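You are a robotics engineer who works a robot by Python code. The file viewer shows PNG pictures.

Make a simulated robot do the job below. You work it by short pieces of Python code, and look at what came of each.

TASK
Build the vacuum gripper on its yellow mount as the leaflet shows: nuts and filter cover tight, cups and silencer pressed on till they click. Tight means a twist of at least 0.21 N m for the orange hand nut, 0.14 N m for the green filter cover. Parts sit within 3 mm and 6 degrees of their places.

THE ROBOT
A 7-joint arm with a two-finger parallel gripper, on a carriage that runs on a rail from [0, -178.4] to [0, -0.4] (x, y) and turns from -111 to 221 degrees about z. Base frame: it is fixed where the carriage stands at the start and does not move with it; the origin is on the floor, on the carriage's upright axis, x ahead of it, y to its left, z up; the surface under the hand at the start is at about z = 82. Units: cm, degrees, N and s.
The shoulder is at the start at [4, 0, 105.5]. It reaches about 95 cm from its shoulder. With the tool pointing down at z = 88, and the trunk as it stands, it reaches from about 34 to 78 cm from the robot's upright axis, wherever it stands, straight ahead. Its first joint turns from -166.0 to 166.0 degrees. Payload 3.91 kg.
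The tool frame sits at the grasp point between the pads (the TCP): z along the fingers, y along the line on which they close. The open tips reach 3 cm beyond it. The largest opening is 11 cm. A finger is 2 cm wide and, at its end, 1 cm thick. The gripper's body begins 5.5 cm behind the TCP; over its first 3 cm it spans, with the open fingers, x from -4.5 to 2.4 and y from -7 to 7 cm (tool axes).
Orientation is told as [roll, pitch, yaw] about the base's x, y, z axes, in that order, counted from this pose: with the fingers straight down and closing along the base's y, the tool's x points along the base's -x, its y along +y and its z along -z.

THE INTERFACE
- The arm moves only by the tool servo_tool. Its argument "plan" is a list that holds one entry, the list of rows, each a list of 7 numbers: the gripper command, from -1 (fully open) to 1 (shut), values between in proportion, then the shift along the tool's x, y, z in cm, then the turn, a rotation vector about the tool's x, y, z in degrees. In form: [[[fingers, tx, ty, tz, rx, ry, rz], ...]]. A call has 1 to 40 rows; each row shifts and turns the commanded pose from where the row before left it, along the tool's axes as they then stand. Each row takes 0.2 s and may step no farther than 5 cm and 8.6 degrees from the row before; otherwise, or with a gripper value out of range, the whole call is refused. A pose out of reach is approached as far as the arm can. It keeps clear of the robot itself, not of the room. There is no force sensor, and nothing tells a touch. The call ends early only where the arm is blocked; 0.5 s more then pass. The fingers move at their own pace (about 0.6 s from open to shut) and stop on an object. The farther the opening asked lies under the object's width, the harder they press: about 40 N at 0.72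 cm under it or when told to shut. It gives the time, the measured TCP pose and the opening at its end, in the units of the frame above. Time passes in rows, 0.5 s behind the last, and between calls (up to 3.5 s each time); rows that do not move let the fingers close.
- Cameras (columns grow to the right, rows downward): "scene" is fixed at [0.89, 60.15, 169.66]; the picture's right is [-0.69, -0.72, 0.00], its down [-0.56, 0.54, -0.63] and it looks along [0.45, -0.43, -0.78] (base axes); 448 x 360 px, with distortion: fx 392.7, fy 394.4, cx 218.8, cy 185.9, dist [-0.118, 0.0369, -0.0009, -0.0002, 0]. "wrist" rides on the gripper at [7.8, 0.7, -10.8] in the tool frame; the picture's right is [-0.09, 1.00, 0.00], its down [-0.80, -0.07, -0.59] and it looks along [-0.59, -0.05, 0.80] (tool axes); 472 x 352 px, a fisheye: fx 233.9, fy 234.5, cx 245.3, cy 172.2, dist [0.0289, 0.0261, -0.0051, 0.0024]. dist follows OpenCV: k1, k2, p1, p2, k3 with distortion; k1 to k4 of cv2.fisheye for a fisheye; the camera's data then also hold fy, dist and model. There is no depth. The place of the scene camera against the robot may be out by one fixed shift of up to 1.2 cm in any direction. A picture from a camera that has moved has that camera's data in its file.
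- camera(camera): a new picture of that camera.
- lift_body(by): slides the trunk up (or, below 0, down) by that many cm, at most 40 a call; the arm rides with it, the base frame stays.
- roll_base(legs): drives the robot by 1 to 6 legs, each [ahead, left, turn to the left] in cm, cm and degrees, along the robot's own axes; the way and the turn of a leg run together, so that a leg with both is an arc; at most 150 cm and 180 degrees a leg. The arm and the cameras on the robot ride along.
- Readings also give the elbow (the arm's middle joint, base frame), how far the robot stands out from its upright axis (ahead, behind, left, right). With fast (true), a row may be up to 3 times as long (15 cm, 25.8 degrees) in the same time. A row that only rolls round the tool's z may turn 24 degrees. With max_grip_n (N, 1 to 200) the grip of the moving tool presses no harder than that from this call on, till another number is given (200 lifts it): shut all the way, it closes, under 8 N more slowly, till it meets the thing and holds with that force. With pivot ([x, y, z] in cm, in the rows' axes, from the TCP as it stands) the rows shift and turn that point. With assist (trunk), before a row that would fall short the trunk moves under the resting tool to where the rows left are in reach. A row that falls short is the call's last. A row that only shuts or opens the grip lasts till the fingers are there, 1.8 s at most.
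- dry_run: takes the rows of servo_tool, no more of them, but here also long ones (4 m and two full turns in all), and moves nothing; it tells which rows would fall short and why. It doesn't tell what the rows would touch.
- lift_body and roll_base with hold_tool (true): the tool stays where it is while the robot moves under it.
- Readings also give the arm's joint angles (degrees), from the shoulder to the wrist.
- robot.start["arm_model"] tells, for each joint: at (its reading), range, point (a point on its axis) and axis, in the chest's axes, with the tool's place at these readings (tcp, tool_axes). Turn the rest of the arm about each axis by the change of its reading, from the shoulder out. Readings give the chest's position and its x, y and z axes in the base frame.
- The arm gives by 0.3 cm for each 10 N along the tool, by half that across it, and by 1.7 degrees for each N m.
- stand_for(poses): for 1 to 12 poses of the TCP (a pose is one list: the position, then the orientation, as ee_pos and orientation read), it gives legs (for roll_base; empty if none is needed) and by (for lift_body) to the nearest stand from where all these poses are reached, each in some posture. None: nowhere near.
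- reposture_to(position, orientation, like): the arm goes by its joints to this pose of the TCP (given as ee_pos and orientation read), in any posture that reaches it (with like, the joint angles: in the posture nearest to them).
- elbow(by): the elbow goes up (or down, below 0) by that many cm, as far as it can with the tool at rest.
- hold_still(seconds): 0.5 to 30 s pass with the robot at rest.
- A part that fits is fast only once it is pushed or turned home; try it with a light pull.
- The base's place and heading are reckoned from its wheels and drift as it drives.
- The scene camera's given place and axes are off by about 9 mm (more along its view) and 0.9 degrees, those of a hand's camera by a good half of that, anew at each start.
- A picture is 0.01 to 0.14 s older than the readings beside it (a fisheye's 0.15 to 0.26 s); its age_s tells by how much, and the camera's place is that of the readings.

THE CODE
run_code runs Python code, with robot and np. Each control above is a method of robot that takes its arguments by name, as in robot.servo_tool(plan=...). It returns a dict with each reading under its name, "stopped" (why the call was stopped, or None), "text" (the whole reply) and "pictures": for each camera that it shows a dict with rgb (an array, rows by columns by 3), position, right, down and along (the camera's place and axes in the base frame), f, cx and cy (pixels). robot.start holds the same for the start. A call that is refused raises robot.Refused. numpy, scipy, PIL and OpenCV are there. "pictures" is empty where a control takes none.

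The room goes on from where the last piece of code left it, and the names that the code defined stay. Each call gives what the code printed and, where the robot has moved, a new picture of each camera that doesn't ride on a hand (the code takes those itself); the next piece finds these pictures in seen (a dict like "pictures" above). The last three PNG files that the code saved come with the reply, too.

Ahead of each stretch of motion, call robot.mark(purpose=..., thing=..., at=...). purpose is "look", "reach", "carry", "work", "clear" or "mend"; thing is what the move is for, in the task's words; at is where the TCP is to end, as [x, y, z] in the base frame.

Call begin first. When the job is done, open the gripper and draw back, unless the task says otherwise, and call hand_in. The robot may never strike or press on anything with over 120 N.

Request:
begin()

```text
The code runs in /workdir/runs/start0.
time: 0.0
ee_pos: [40.32, -4.65, 113.82]
orientation: [0.0, 0.0, 0.0]
width: 11.03
joint angles: [9.9, -3.2, 2.5, 114.0, 0.1, 69.2, -7.4]
elbow: [5.78, -0.16, 143.76]
trunk travel left (down, up): [-50.0, 9.0]
robot x, y, heading: [0.04, 0.13, 0.1]
stands out: [44.8, 20.9, 24.3, 199.4]
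chest position: [0.0, -0.04, 105.51]
chest axes: [[1.0, 0.0, 0.0], [0.0, 1.0, 0.0], [0.0, 0.0, 1.0]]
at 0 s; pictures: scene
```

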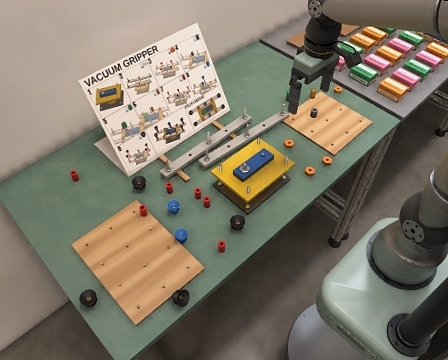

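```python
import os, json
from PIL import Image
print(os.getcwd(), os.listdir('.'))
s=robot.start
for k,v in s.items():
    if k!='pictures': print(k, v)
for k,p in s['pictures'].items():
    print(k,{a:b for a,b in p.items() if a!='rgb'})
r=robot.camera(camera='wrist')
print(r['text'])
for k,p in r['pictures'].items():
    print(k,{a:b for a,b in p.items() if a!='rgb'})
    Image.fromarray(p['rgb']).resize((1416,1056),Image.LANCZOS).save('w0.png')
Image.fromarray(s['pictures']['scene']['rgb']).resize((1792,1440),Image.LANCZOS).save('s0.png')
```

```text
/workdir/runs/start0 ['now.json', '.link', '.new', '.mark', '.shown', 'printed.txt', 'pics']
stopped None
text time: 0.0
ee_pos: [40.32, -4.65, 113.82]
orientation: [0.0, 0.0, 0.0]
width: 11.03
joint angles: [9.9, -3.2, 2.5, 114.0, 0.1, 69.2, -7.4]
elbow: [5.78, -0.16, 143.76]
trunk travel left (down, up): [-50.0, 9.0]
robot x, y, heading: [0.04, 0.13, 0.1]
stands out: [44.8, 20.9, 24.3, 199.4]
chest position: [0.0, -0.04, 105.51]
chest axes: [[1.0, 0.0, 0.0], [0.0, 1.0, 0.0], [0.0, 0.0, 1.0]]
time 0.0
ee_pos [40.32, -4.65, 113.82]
orientation [0.0, 0.0, 0.0]
width 11.03
joint angles [9.9, -3.2, 2.5, 114.0, 0.1, 69.2, -7.4]
elbow [5.78, -0.16, 143.76]
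trunk travel left (down, up) [-50.0, 9.0]
robot x, y, heading [0.04, 0.13, 0.1]
stands out [44.8, 20.9, 24.3, 199.4]
chest position [0.0, -0.04, 105.51]
chest axes [[1.0, 0.0, 0.0], [0.0, 1.0, 0.0], [0.0, 0.0, 1.0]]
arm_model {'at': [9.93, -3.23, 2.54, 114.03, 0.15, 69.21, -7.45], 'range': [[-164.0, 164.0], [-84.0, 118.0], [-147.0, 147.0], [2.0, 147.0], [-164.0, 164.0], [-115.0, 115.0], [-172.0, 172.0]], 'point': [[4.0, 0.0, -16.0], [4.0, 0.0, 0.0], [3.37, 0.11, 11.38], [5.63, -0.12, 38.15], [17.64, -1.67, 37.6], [40.33, -4.64, 28.9], [40.33, -4.64, 21.9]], 'axis': [[0.0, 0.0, -1.0], [0.1724, 0.985, 0.0], [-0.0556, 0.0097, 0.9984], [0.1286, 0.9917, -0.0025], [0.927, -0.1211, -0.355], [0.1295, 0.9916, -0.0001], [-0.0001, -0.0001, -1.0]], 'slides': [False, False, False, False, False, False, False], 'tcp': [40.33, -4.64, 8.4], 'tool_axes': [[-1.0, -0.0001, 0.0001], [-0.0001, 1.0, -0.0001], [-0.0001, -0.0001, -1.0]]}
scene {'position': array([  0.89,  60.15, 169.66]), 'right': array([-0.6948, -0.7192,  0.    ]), 'down': array([-0.561 ,  0.542 , -0.6257]), 'along': array([ 0.45  , -0.4347, -0.7801]), 'f': 392.7, 'cx': 218.8, 'cy': 185.9, 'fy': 394.4, 'dist': array([-0.118 ,  0.0369, -0.0009, -0.0002,  0.    ]), 'model': 'radial', 'age_s': 0.125}
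wrist {'position': array([ 32.48,  -3.9 , 124.91]), 'right': array([8.750e-02, 9.961e-01, 4.000e-04]), 'down': array([ 0.8005, -0.0706,  0.5951]), 'along': array([ 0.5928, -0.0517, -0.8036]), 'f': 233.9, 'cx': 245.3, 'cy': 172.2, 'fy': 234.5, 'dist': array([ 0.0289,  0.0261, -0.0051,  0.0024]), 'model': 'fisheye', 'age_s': 0.17}
taken
wrist {'position': array([ 32.48,  -3.9 , 124.91]), 'right': array([8.750e-02, 9.961e-01, 4.000e-04]), 'down': array([ 0.8005, -0.0706,  0.5951]), 'along': array([ 0.5928, -0.0517, -0.8036]), 'f': 233.9, 'cx': 245.3, 'cy': 172.2, 'fy': 234.5, 'dist': array([ 0.0289,  0.0261, -0.0051,  0.0024]), 'model': 'fisheye', 'age_s': 0.17}
at 0 s; pictures: w0.png, s0.png
```

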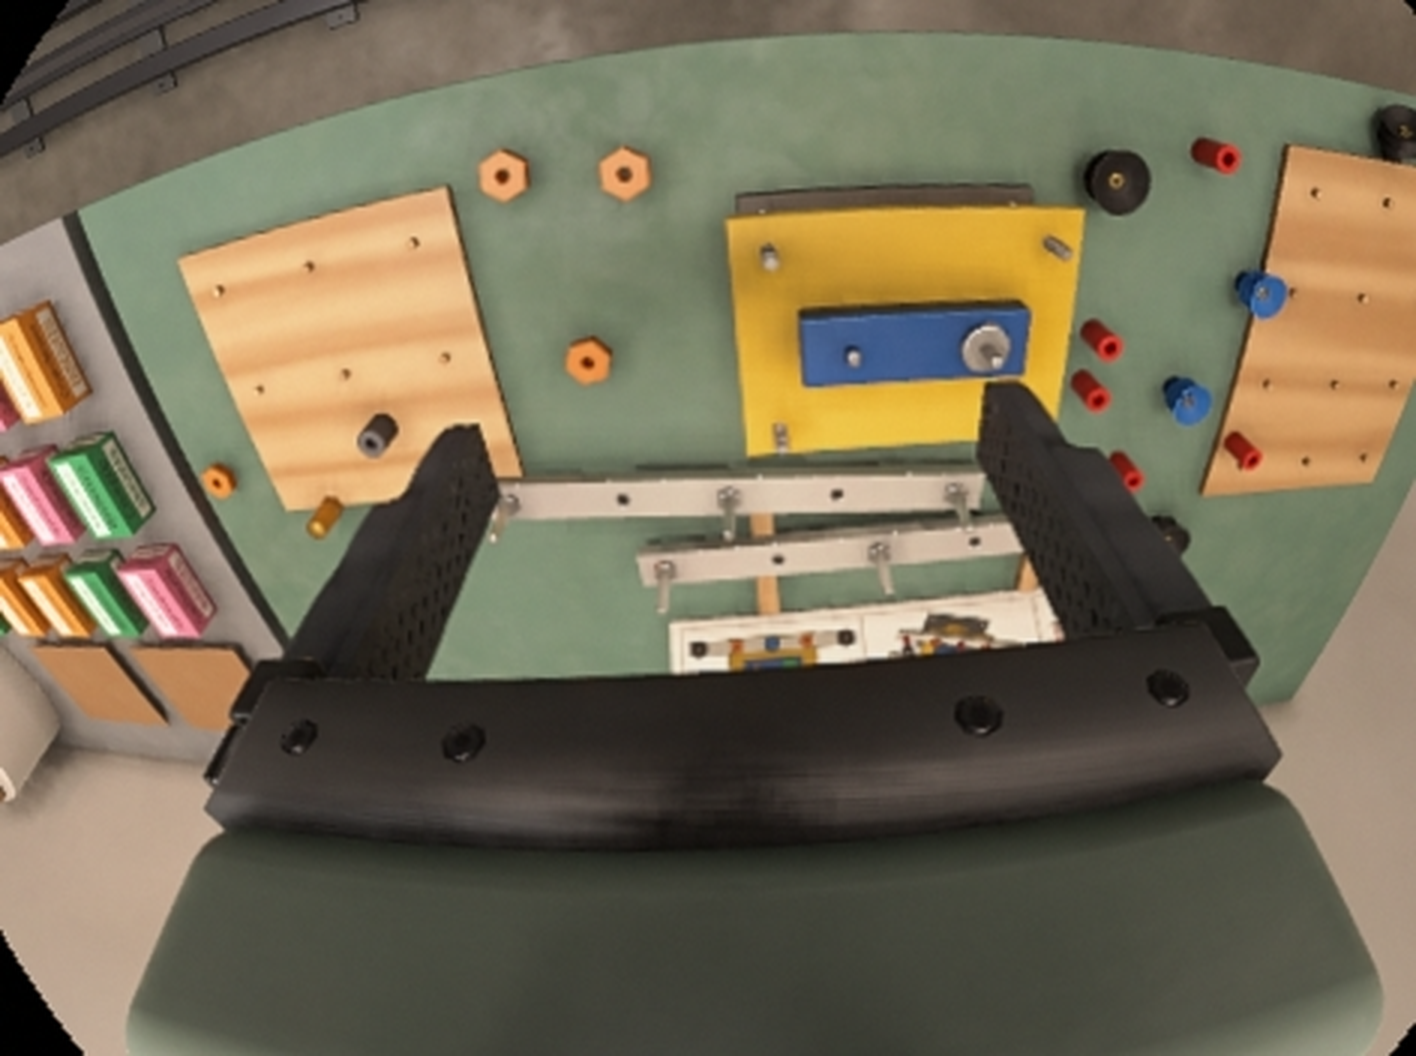

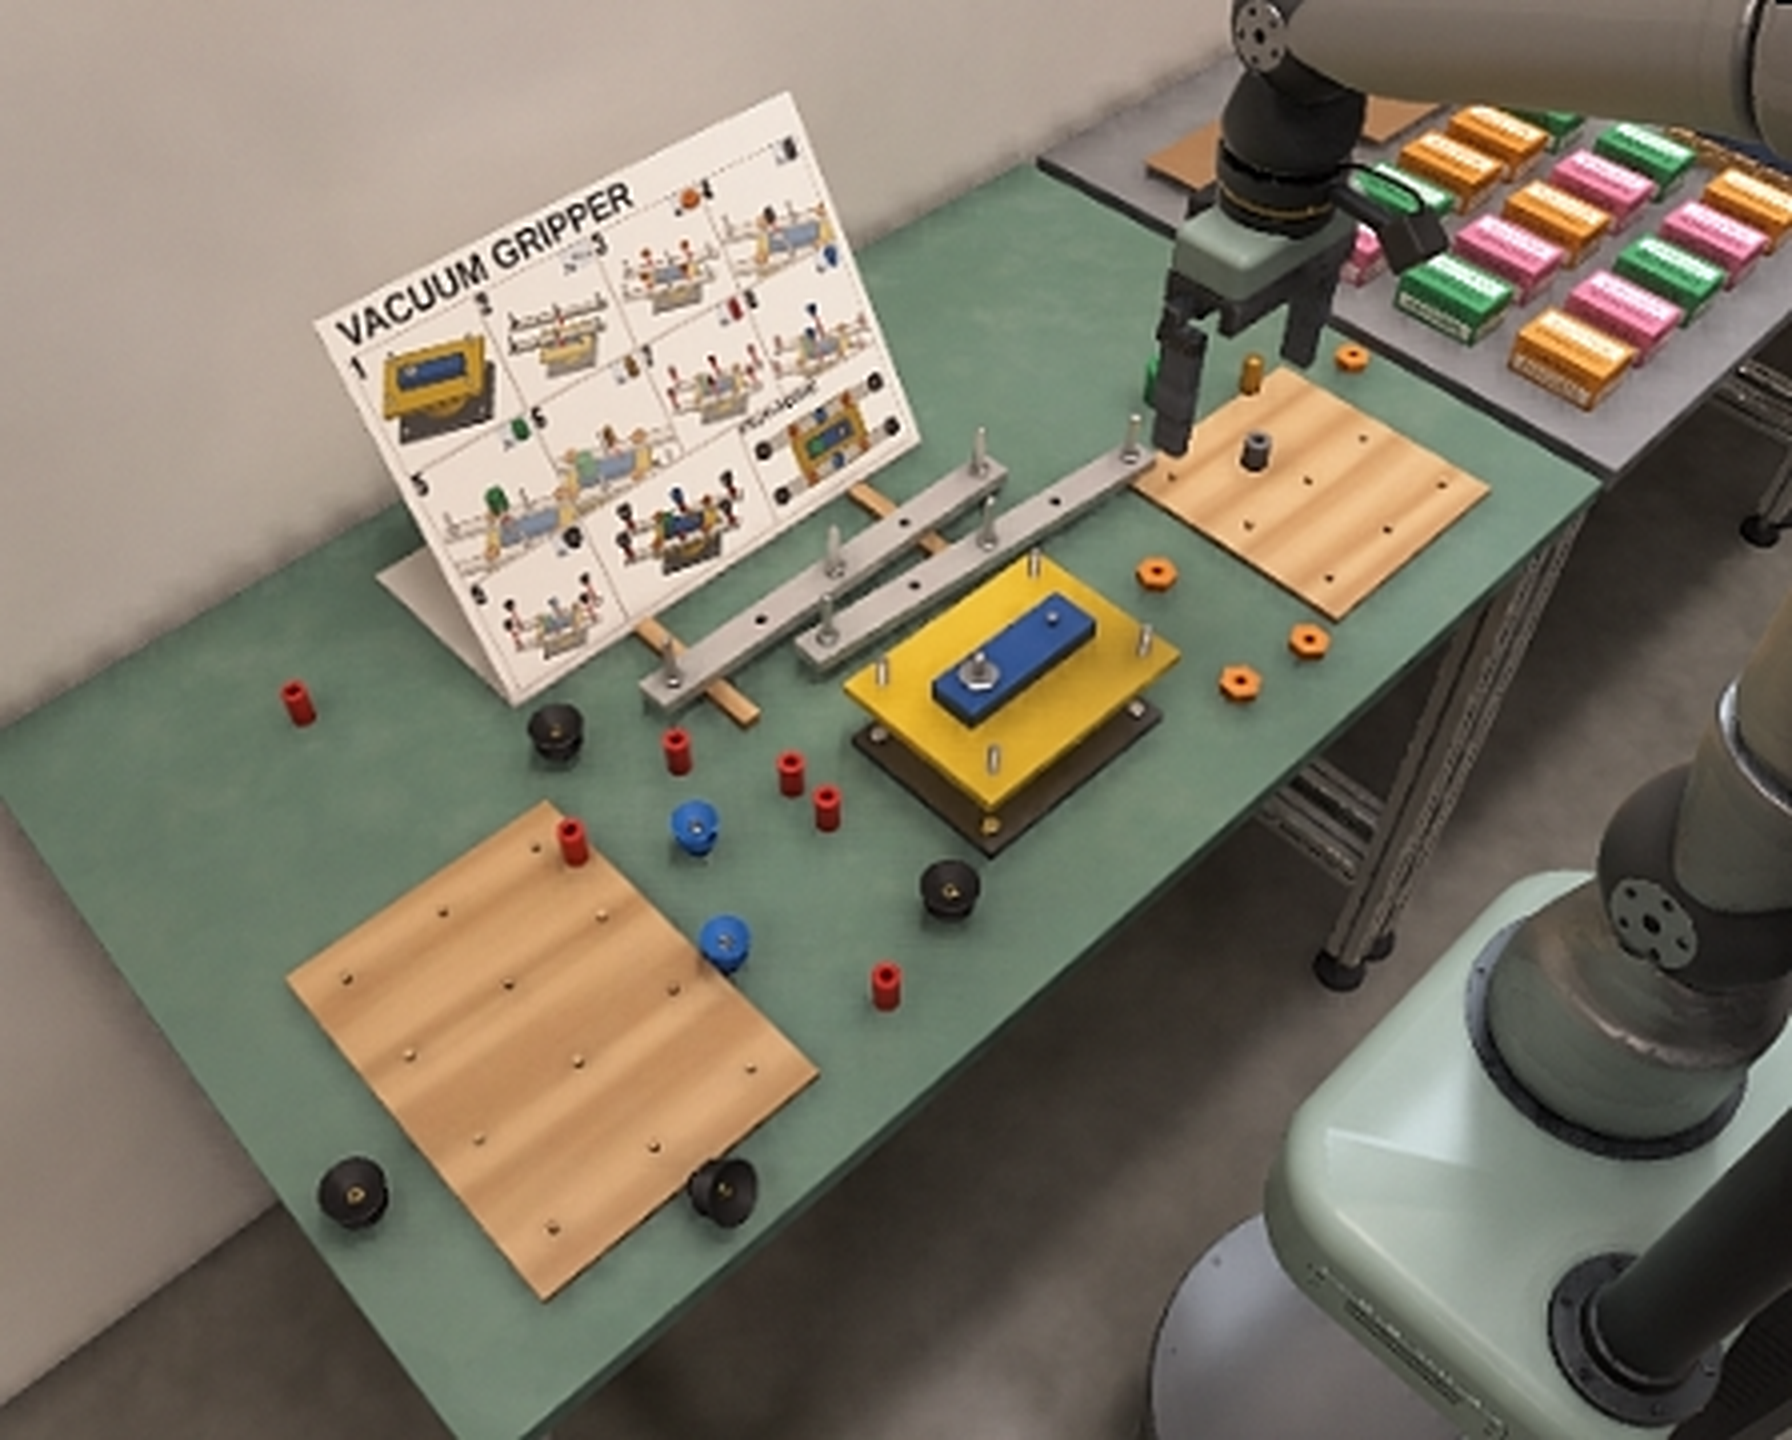

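```python
import cv2
from scipy.spatial.transform import Rotation as Rot
from scipy.optimize import least_squares
def grab(cam,n=1):
    ps=[robot.camera(camera=cam)['pictures'][cam] for i in range(n)]
    p=dict(ps[-1]); p['rgb']=np.mean([q['rgb'].astype(np.float32) for q in ps],0)
    if n>1: p['sd']=np.std([q['rgb'].astype(np.float32) for q in ps],0).mean()
    return p
S0=grab('scene',8); print(S0['sd'])
W0=grab('wrist',8); print(W0['sd'])
def proj(p,P):
    P=np.atleast_2d(np.asarray(P,float)); d=P-p['position']
    x=d@p['right'];y=d@p['down'];z=d@p['along']
    k=p['dist']
    if p['model']=='fisheye':
        r=np.hypot(x,y); th=np.arctan2(r,z)
        td=th*(1+k[0]*th**2+k[1]*th**4+k[2]*th**6+k[3]*th**8)
        s=td/np.maximum(r,1e-9); u=x*s; v=y*s
    else:
        a=x/z;b=y/z;r2=a*a+b*b
        c=1+k[0]*r2+k[1]*r2**2+k[4]*r2**3
        u=a*c+2*k[2]*a*b+k[3]*(r2+2*a*a); v=b*c+k[2]*(r2+2*b*b)+2*k[3]*a*b
    return np.stack([p['f']*u+p['cx'],p['fy']*v+p['cy']],-1)
def ray(p,uv):
    uv=np.atleast_2d(np.asarray(uv,float)); k=p['dist']
    u=(uv[:,0]-p['cx'])/p['f']; v=(uv[:,1]-p['cy'])/p['fy']
    if p['model']=='fisheye':
        td=np.hypot(u,v); th=td.copy()
        for i in range(20):
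            f=th*(1+k[0]*th**2+k[1]*th**4+k[2]*th**6+k[3]*th**8)-td
            g=1+3*k[0]*th**2+5*k[1]*th**4+7*k[2]*th**6+9*k[3]*th**8
            th=th-f/g
        s=np.sin(th)/np.maximum(td,1e-9); d=np.stack([u*s,v*s,np.cos(th)],-1)
    else:
        a=u.copy();b=v.copy()
        for i in range(30):
            r2=a*a+b*b;c=1+k[0]*r2+k[1]*r2**2+k[4]*r2**3
            a=(u-2*k[2]*a*b-k[3]*(r2+2*a*a))/c; b=(v-k[2]*(r2+2*b*b)-2*k[3]*a*b)/c
        d=np.stack([a,b,np.ones_like(a)],-1); d/=np.linalg.norm(d,axis=1)[:,None]
    return d@np.array([p['right'],p['down'],p['along']])
def onz(p,uv,z):
    d=ray(p,uv); t=(z-p['position'][2])/d[:,2]
    return p['position']+d*t[:,None]
def tri(obs):
    A=np.zeros((3,3));b=np.zeros(3)
    for p,uv in obs:
        d=ray(p,uv)[0];M=np.eye(3)-np.outer(d,d);A+=M;b+=M@p['position']
    X=np.linalg.solve(A,b)
    return X,[np.round(proj(p,X)[0]-uv,1) for p,uv in obs]
def save(a,name):
    Image.fromarray(np.clip(a,0,255).astype(np.uint8)).save(name)
def crop(p,x0,y0,x1,y1,k,name=None,grid=10):
    # pixel centres at integer coords
    im=np.clip(p['rgb'],0,255).astype(np.float32)
    xs=x0+np.arange(int((x1-x0)*k))/k; ys=y0+np.arange(int((y1-y0)*k))/k
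    X,Y=np.meshgrid(xs.astype(np.float32),ys.astype(np.float32))
    o=np.clip(cv2.remap(im,X,Y,cv2.INTER_CUBIC),0,255).astype(np.uint8).copy()
    if grid:
        for x in range(int(np.ceil(x0/grid))*grid,int(x1),grid):
            c=int(round((x-x0)*k)); cv2.line(o,(c,0),(c,8),(255,255,0),1); cv2.putText(o,str(x),(c+2,20),0,0.4,(255,255,0),1)
        for y in range(int(np.ceil(y0/grid))*grid,int(y1),grid):
            c=int(round((y-y0)*k)); cv2.line(o,(0,c),(8,c),(255,255,0),1); cv2.putText(o,str(y),(10,c+4),0,0.4,(255,255,0),1)
    if name: save(o,name)
    return o
src=np.float32([[315,322],[788,91],[921,441],[513,705]])/4-0.375
H=cv2.getPerspectiveTransform(np.float32([[0,0],[1600,0],[1600,1200],[0,1200]]),src)
o=cv2.warpPerspective(S0['rgb'],H,(1600,1200),flags=cv2.INTER_CUBIC|cv2.WARP_INVERSE_MAP)
save(o,'leaf.png')
for nm,uv in dict(bl=(513,705),br=(921,441)).items(): print(nm,onz(S0,np.array(uv)/4-0.375,82))
for nm,a,b in [('nut1',(1240,681),(624,174)),('nut2',(1309,639),(502,176)),('nut3',(1156,572),(587,362)),('nut4',(1352,355),(216,482)),('cup',(950,890),(1116,181)),('filter',(1257,440),(372,441)),('hole',(1055,501),(623,499)),('hole2',(914,585),(837,494)),('hole3',(904,523),(778,560)),('hole4',(761,620),(974,541))]:
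    print(nm,tri([(S0,np.array(a)/4-0.375),(W0,np.array(b)/3-1/3)]))
```

```text
0.6897578
4.836486
bl [[72.72653569 27.91647377 82.        ]]
br [[ 72.57119848 -14.33479088  82.        ]]
nut1 (array([ 37.41092708, -11.25454098,  83.02945872]), [array([-2.7, -1. ]), array([-2.3, -4.1])])
nut2 (array([ 36.49461262, -18.82011468,  82.44442215]), [array([-2.7, -0.6]), array([-2.7, -3.6])])
nut3 (array([ 48.63600821, -15.10727939,  83.87334524]), [array([-2.2, -1.8]), array([-1.3, -4.4])])
nut4 (array([ 53.64460843, -48.42719999,  84.59581679]), [array([-2.4, -2. ]), array([-1.4, -4.3])])
cup (array([38.67593146, 17.82496972, 84.81023383]), [array([-2.2, -1.5]), array([-1. , -3.7])])
filter (array([ 50.96431153, -30.31799901,  86.84562307]), [array([-2.1, -1.8]), array([-1.2, -4.3])])
hole (array([ 57.92558059, -13.84755595,  86.04990468]), [array([-1.4, -2.1]), array([-0.2, -4. ])])
hole2 (array([59.12073224,  0.52554626, 85.78974659]), [array([-1.2, -1.9]), array([-0.1, -3.4])])
hole3 (array([64.39220099, -3.69510483, 85.88829797]), [array([-1. , -2.1]), array([ 0.1, -3.4])])
hole4 (array([64.59511287, 10.88490231, 85.37459338]), [array([-1. , -1.7]), array([ 0. , -2.7])])
at 0 s; pictures: leaf.png
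```

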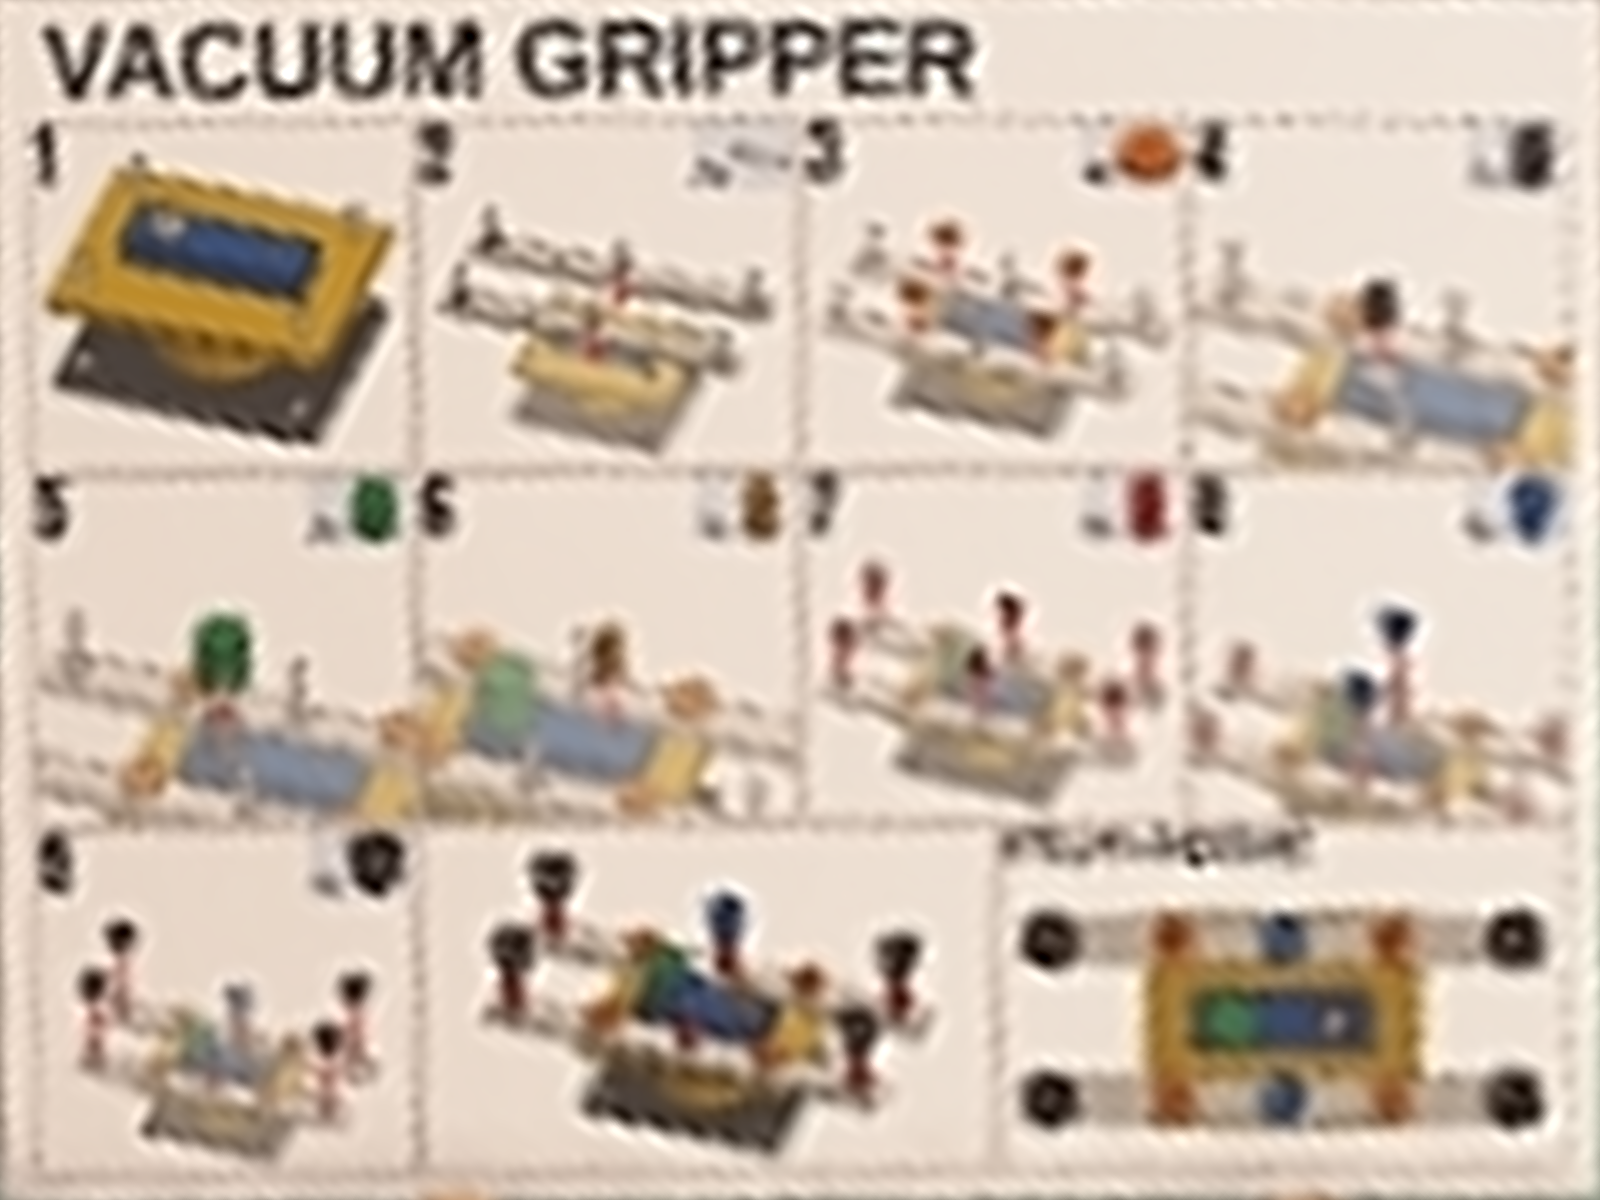

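```python
W0=grab('wrist',24)
crop(W0,150,40,400,230,6.5,'a.png')
crop(S0,150,90,310,230,10,'b.png')
crop(S0,270,70,380,180,12,'c.png')
```

```text
at 0 s; pictures: a.png, b.png, c.png
```

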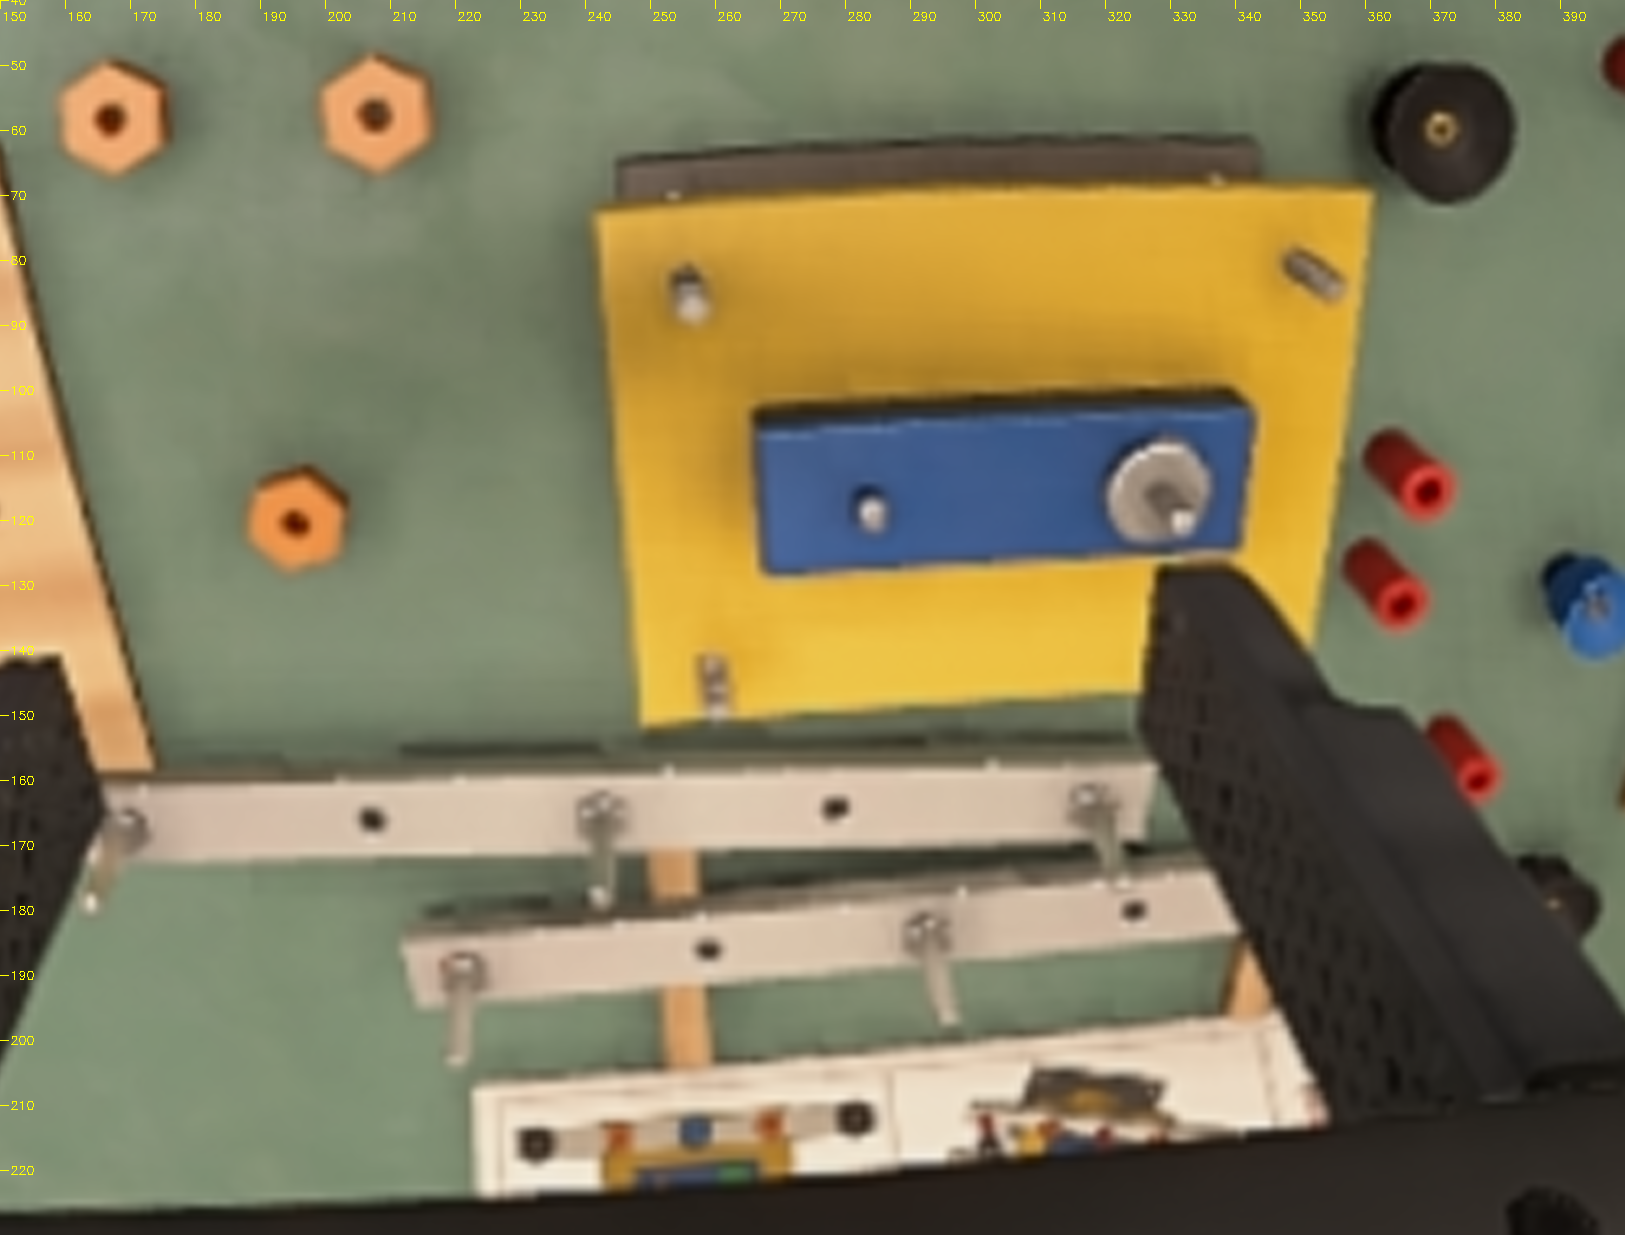

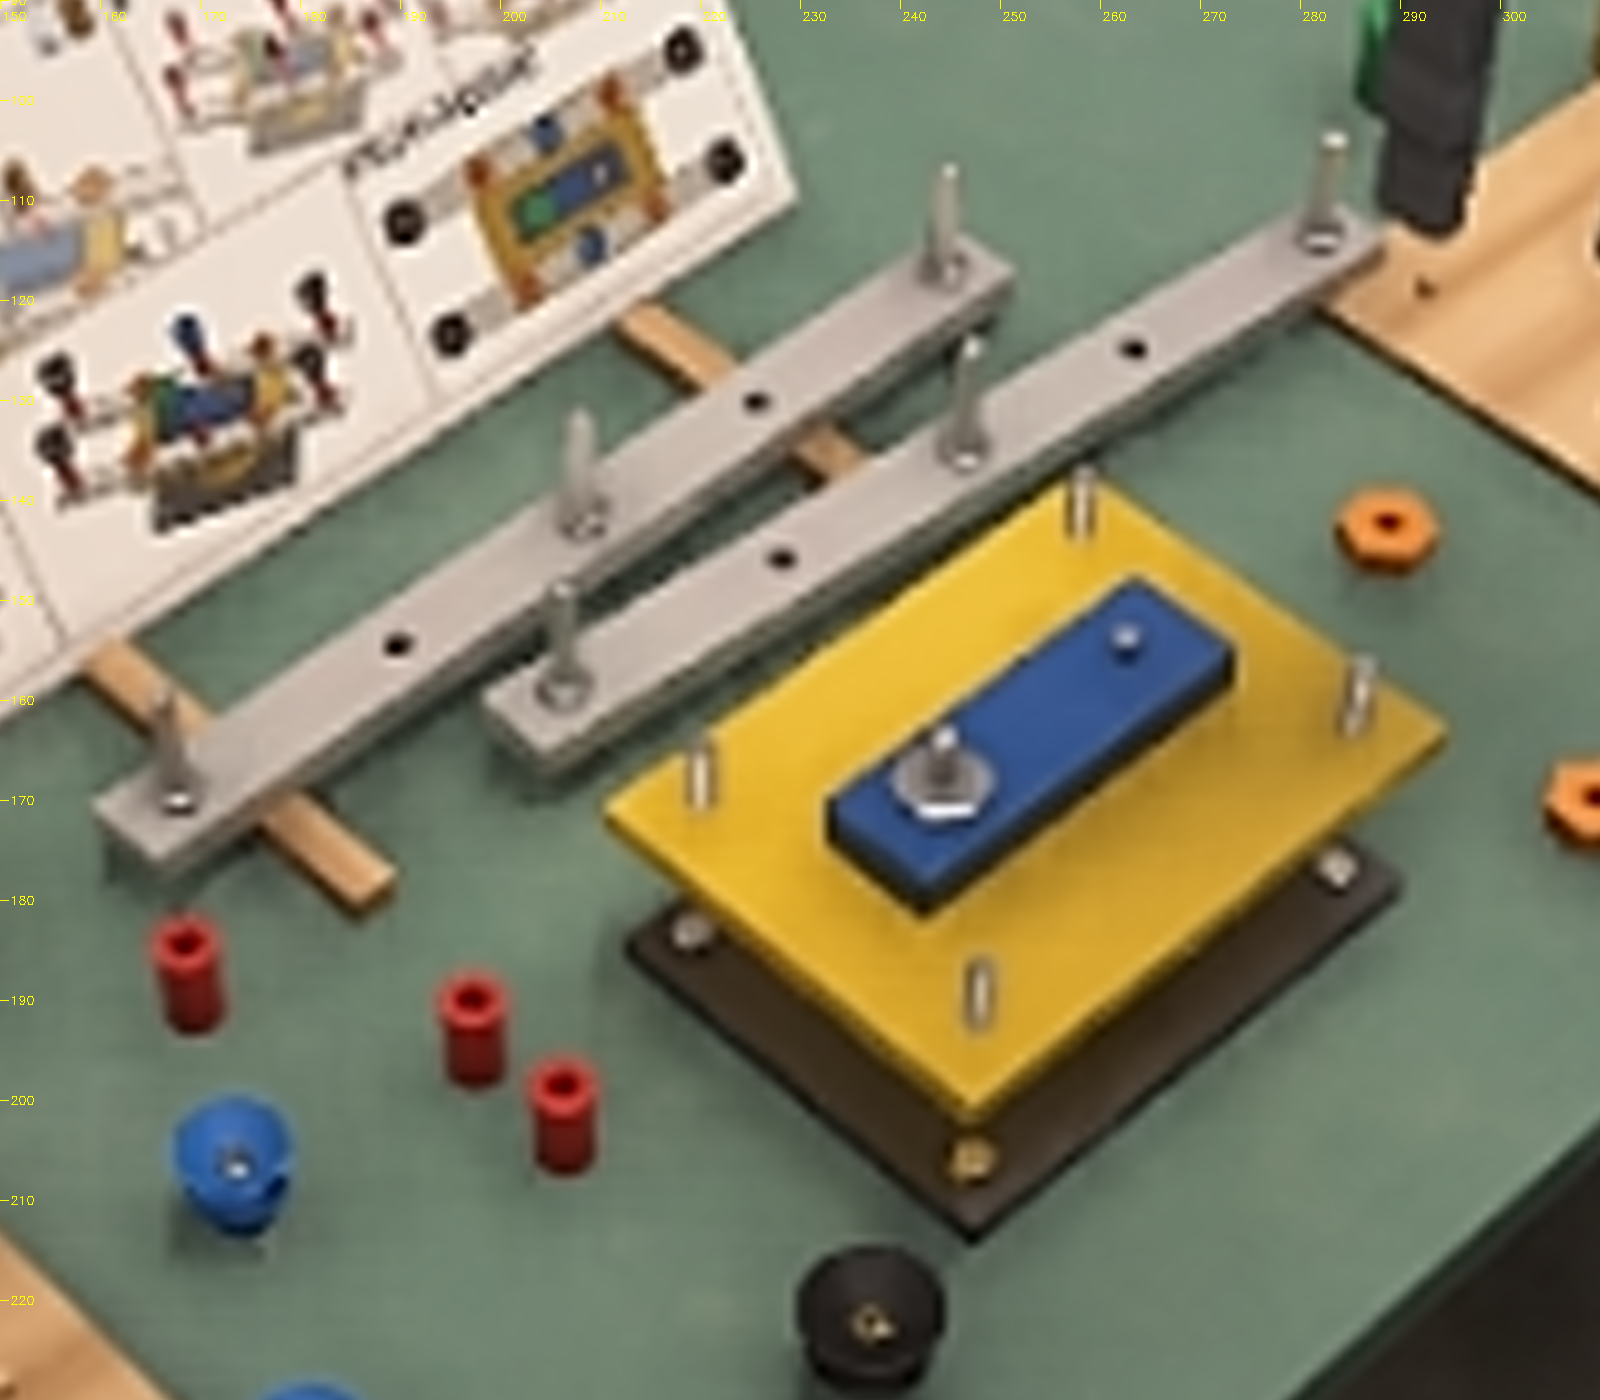

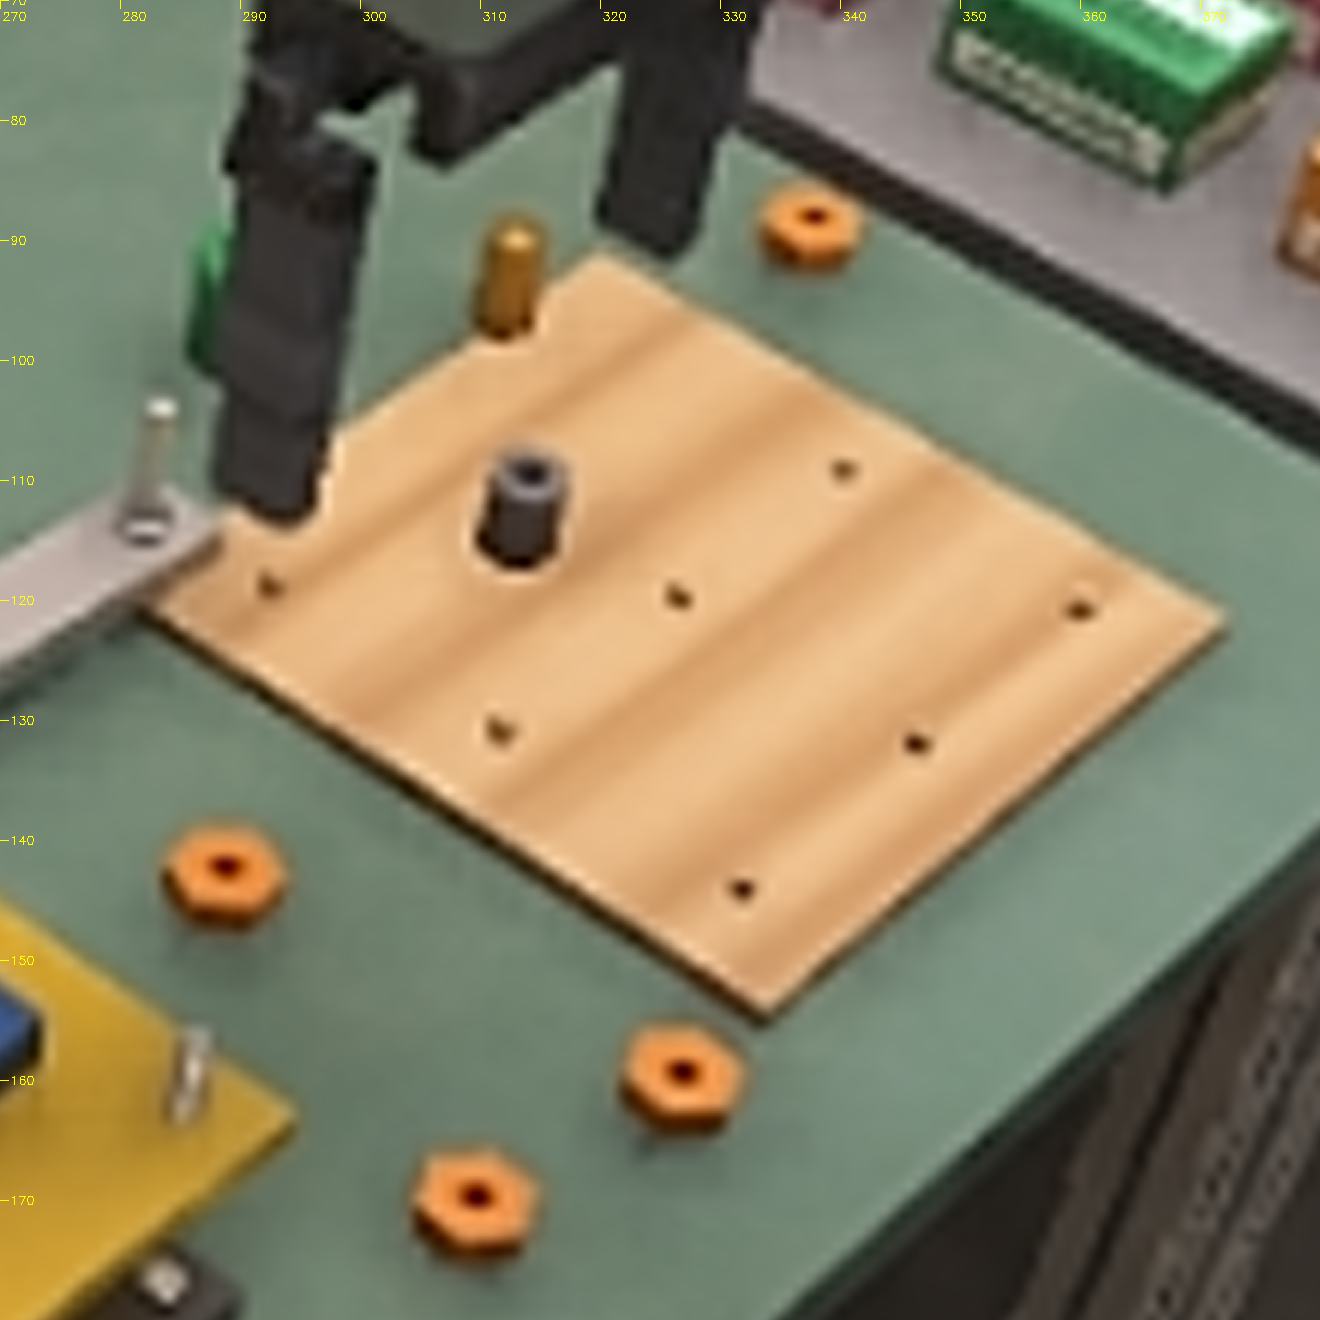

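```python
R0=np.diag([-1.,1,-1])
def Rof(o): return Rot.from_euler('xyz',o,degrees=True).as_matrix()@R0
def Ry(yaw): return Rof([0,0,yaw])
def oof(R): return Rot.from_matrix(R@R0).as_euler('xyz',degrees=True)
class St: pass
st=St(); st.p=np.array(s['ee_pos'],float); st.R=Rof(s['orientation']); st.g=-1.; st.last=s; st.yaw=0.
LOG=[]
def gw(w): return float(np.clip(1-w/5.5,-1,1))
def rows_for(poses,p=None,R=None):
    p=st.p.copy() if p is None else p; R=st.R.copy() if R is None else R; rows=[]
    for (q,Q,g) in poses:
        t=R.T@(np.asarray(q)-p); rv=Rot.from_matrix(R.T@Q).as_rotvec(degrees=True)
        rows.append([float(g)]+[float(round(x,4)) for x in t]+[float(round(x,4)) for x in rv]); p=np.asarray(q,float);R=Q
    return rows
def report(r):
    e=np.array(r['ee_pos'])-st.p; er=Rot.from_matrix(Rof(r['orientation'])@st.R.T).as_rotvec(degrees=True)
    print('t',r['time'],'pos',r['ee_pos'],'ori',r['orientation'],'w',r['width'],'err',np.round(e,2),np.round(er,2),'j',r['joint angles'],'chz',r['chest position'][2],'STOP '+str(r['stopped']) if r['stopped'] else '')
def run(poses,quiet=False,**kw):
    for i in range(0,len(poses),40):
        ch=poses[i:i+40]
        r=robot.servo_tool(plan=[rows_for(ch)],**kw)
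        st.p=np.array(ch[-1][0],float); st.R=ch[-1][1]; st.g=ch[-1][2]; st.last=r
        LOG.append((st.p.copy(),st.R.copy(),{k:v for k,v in r.items() if k!='pictures'}))
        if not quiet or r['stopped']: report(r)
        if r['stopped']:
            print(r['text']); raise RuntimeError('stopped')
    return r
def path(wps,v=4.0,w=8.0,blend=2.0,start=None,ease=True):
    """wps: list of (pos,yaw or None,width cmd or None); smooth polyline; yaw is unwrapped"""
    p,y,g=(st.p,st.yaw,st.g) if start is None else start
    K=[np.r_[p,y,g]]
    for q,yy,gg in wps:
        K.append(np.r_[q,K[-1][3] if yy is None else yy,K[-1][4] if gg is None else gg])
    K=np.array(K,float)
    D=np.diff(K,axis=0); T=np.maximum(np.maximum(np.linalg.norm(D[:,:3],axis=1)/v,np.abs(D[:,3])/w),1e-3)
    c=np.r_[0,np.cumsum(T)]; tot=c[-1]
    ramp=min(1.5,tot) if ease else 1e-6
    n=max(1,int(np.ceil(tot+ramp-1e-4))); tt=np.arange(1,n+1)/n*(tot+ramp)
    def sv(t):
        if t<ramp: return t*t/(2*ramp)
        if t>tot: return tot-(tot+ramp-t)**2/(2*ramp)
        return t-ramp/2
    out=[]
    for t in tt:
        x=sv(t); k=np.array([np.interp(x,c,K[:,j]) for j in range(5)])
        for i in range(1,len(K)-1):   # round the corners
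            L0=np.linalg.norm(D[i-1,:3]);L1=np.linalg.norm(D[i,:3])
            if L0<1e-6 or L1<1e-6 or blend<=0: continue
            b=min(blend/L0*T[i-1],blend/L1*T[i],T[i-1]/2,T[i]/2)
            if abs(x-c[i])<b:
                u=(x-c[i]+b)/(2*b); A=K[i]-D[i-1]*b/T[i-1]; B=K[i]+D[i]*b/T[i]
                k=(1-u)**2*A+2*u*(1-u)*K[i]+u*u*B
        out.append(k)
    out[-1]=K[-1]
    return out
st.tilt=np.eye(3)
def toposes(ks): return [(k[:3],Ry(k[3])@st.tilt,float(np.clip(k[4],-1,1))) for k in ks]
def runk(ks,**kw):
    st.yaw=ks[-1][3]
    return run(toposes(ks),**kw)
def go(wps,v=4.0,w=8.0,blend=2.0,ease=True,**kw):
    return runk(path(wps,v,w,blend,ease=ease),**kw)
V={}
def look(name,n=12,scene=False):
    p=grab('wrist',n); r=st.last
    p['tp']=np.array(r['ee_pos'],float); p['tR']=Rof(r['orientation']); p['cp']=st.p.copy(); p['cR']=st.R.copy(); p['w']=r['width']
    V[name]=p
    if scene: V['S'+name]=grab('scene',4)
    return p
W0['tp']=st.p.copy();W0['tR']=st.R.copy();W0['cp']=st.p.copy();W0['cR']=st.R.copy();W0['w']=11.03;V['0']=W0;V['S0']=S0
robot.mark(purpose='reach',thing='near bar',at=[58.5,-6.6,86.5])
go([([50,-5.8,108],42,gw(8))])
p=look('1',16,True)
print(p['tR'].T@(p['position']-p['tp']), p['tR'].T@np.array([p['right'],p['down'],p['along']]).T)
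p=W0;print(p['tR'].T@(p['position']-p['tp']), p['tR'].T@np.array([p['right'],p['down'],p['along']]).T)
crop(V['1'],0,0,472,260,3.6,'a.png',20)
```

```text
t 2.2 pos [50.0, -5.69, 108.06] ori [-0.3, 0.1, 42.2] w 7.95 err [0.   0.11 0.06] [-0.29 -0.13  0.2 ] j [10.9, 13.4, 4.4, 103.6, -1.4, 62.8, -48.2] chz 105.51 
[  7.76577218   0.70406588 -10.86029805] [[-0.086577   -0.80003981 -0.59351944]
 [ 0.99615252 -0.07034611 -0.05051552]
 [-0.00126694 -0.59573708  0.80324084]]
[  7.84   0.75 -11.09] [[-8.750e-02 -8.005e-01 -5.928e-01]
 [ 9.961e-01 -7.060e-02 -5.170e-02]
 [-4.000e-04 -5.951e-01  8.036e-01]]
at 2 s; pictures: scene, a.png
```

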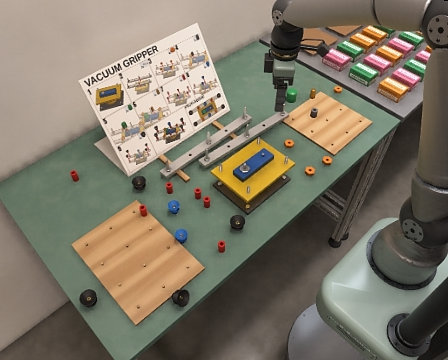

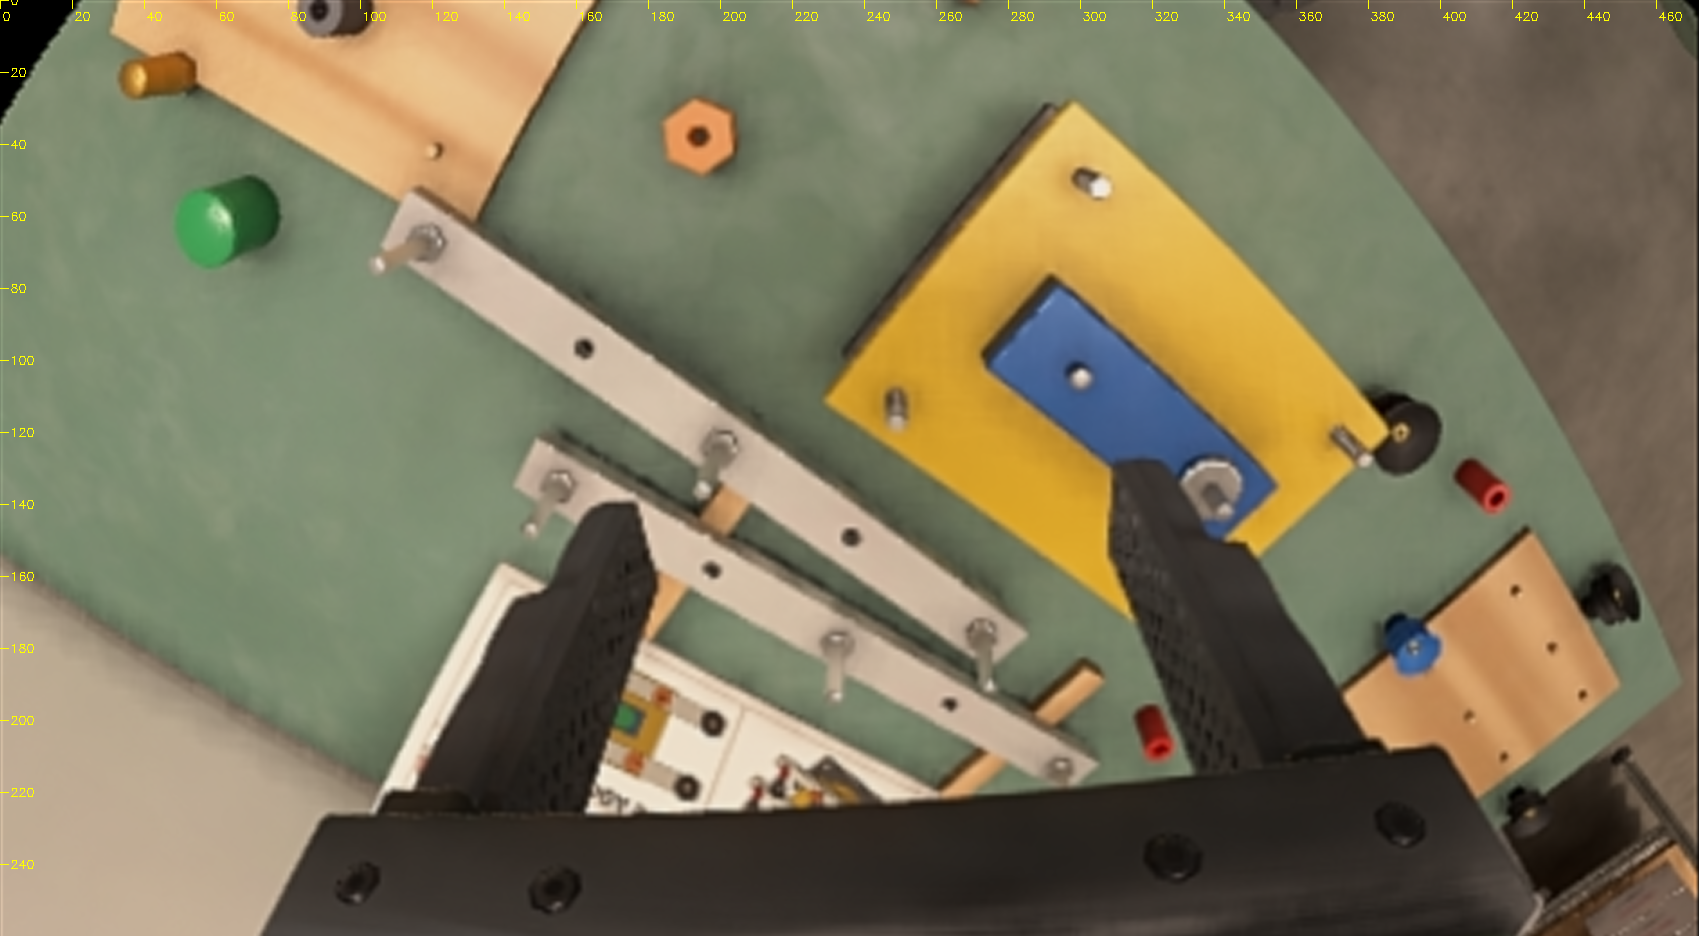

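```python
go([([58.3,-6.6,97.5],85,gw(4.8))])
p=look('2',16,True)
print(p['tR'].T@(p['position']-p['tp']), p['tR'].T@np.array([p['right'],p['down'],p['along']]).T)
print(p['cR'].T@(p['position']-p['cp']))
print(st.last['text'])
crop(V['2'],0,0,472,260,3.6,'a.png',20)
```

```text
t 4.5 pos [58.34, -6.68, 97.57] ori [-0.1, 0.1, 84.9] w 4.79 err [ 0.04 -0.08  0.07] [-0.11 -0.09 -0.1 ] j [15.2, 32.0, 11.4, 93.9, -7.5, 54.6, -86.2] chz 105.51 
[  7.82343829   0.81070423 -10.76779327] [[-0.08649164 -0.80055628 -0.59296358]
 [ 0.99623881 -0.06764576 -0.05393064]
 [ 0.00311029 -0.59538098  0.80336166]]
[  7.87938525   0.79629647 -10.85      ]
time: 4.5
ee_pos: [58.34, -6.68, 97.57]
orientation: [-0.1, 0.1, 84.9]
width: 4.79
joint angles: [15.2, 32.0, 11.4, 93.9, -7.5, 54.6, -86.2]
elbow: [26.44, -5.51, 135.73]
joints allow a turn about the tool's z of: [310.0, -120.0]
trunk travel left (down, up): [-50.0, 9.0]
robot x, y, heading: [0.04, 0.13, 0.1]
stands out: [64.1, 20.9, 24.2, 199.4]
chest position: [0.0, -0.05, 105.51]
chest axes: [[1.0, 0.0, 0.0], [0.0, 1.0, 0.0001], [0.0, -0.0001, 1.0]]
at 4 s; pictures: scene, a.png
```

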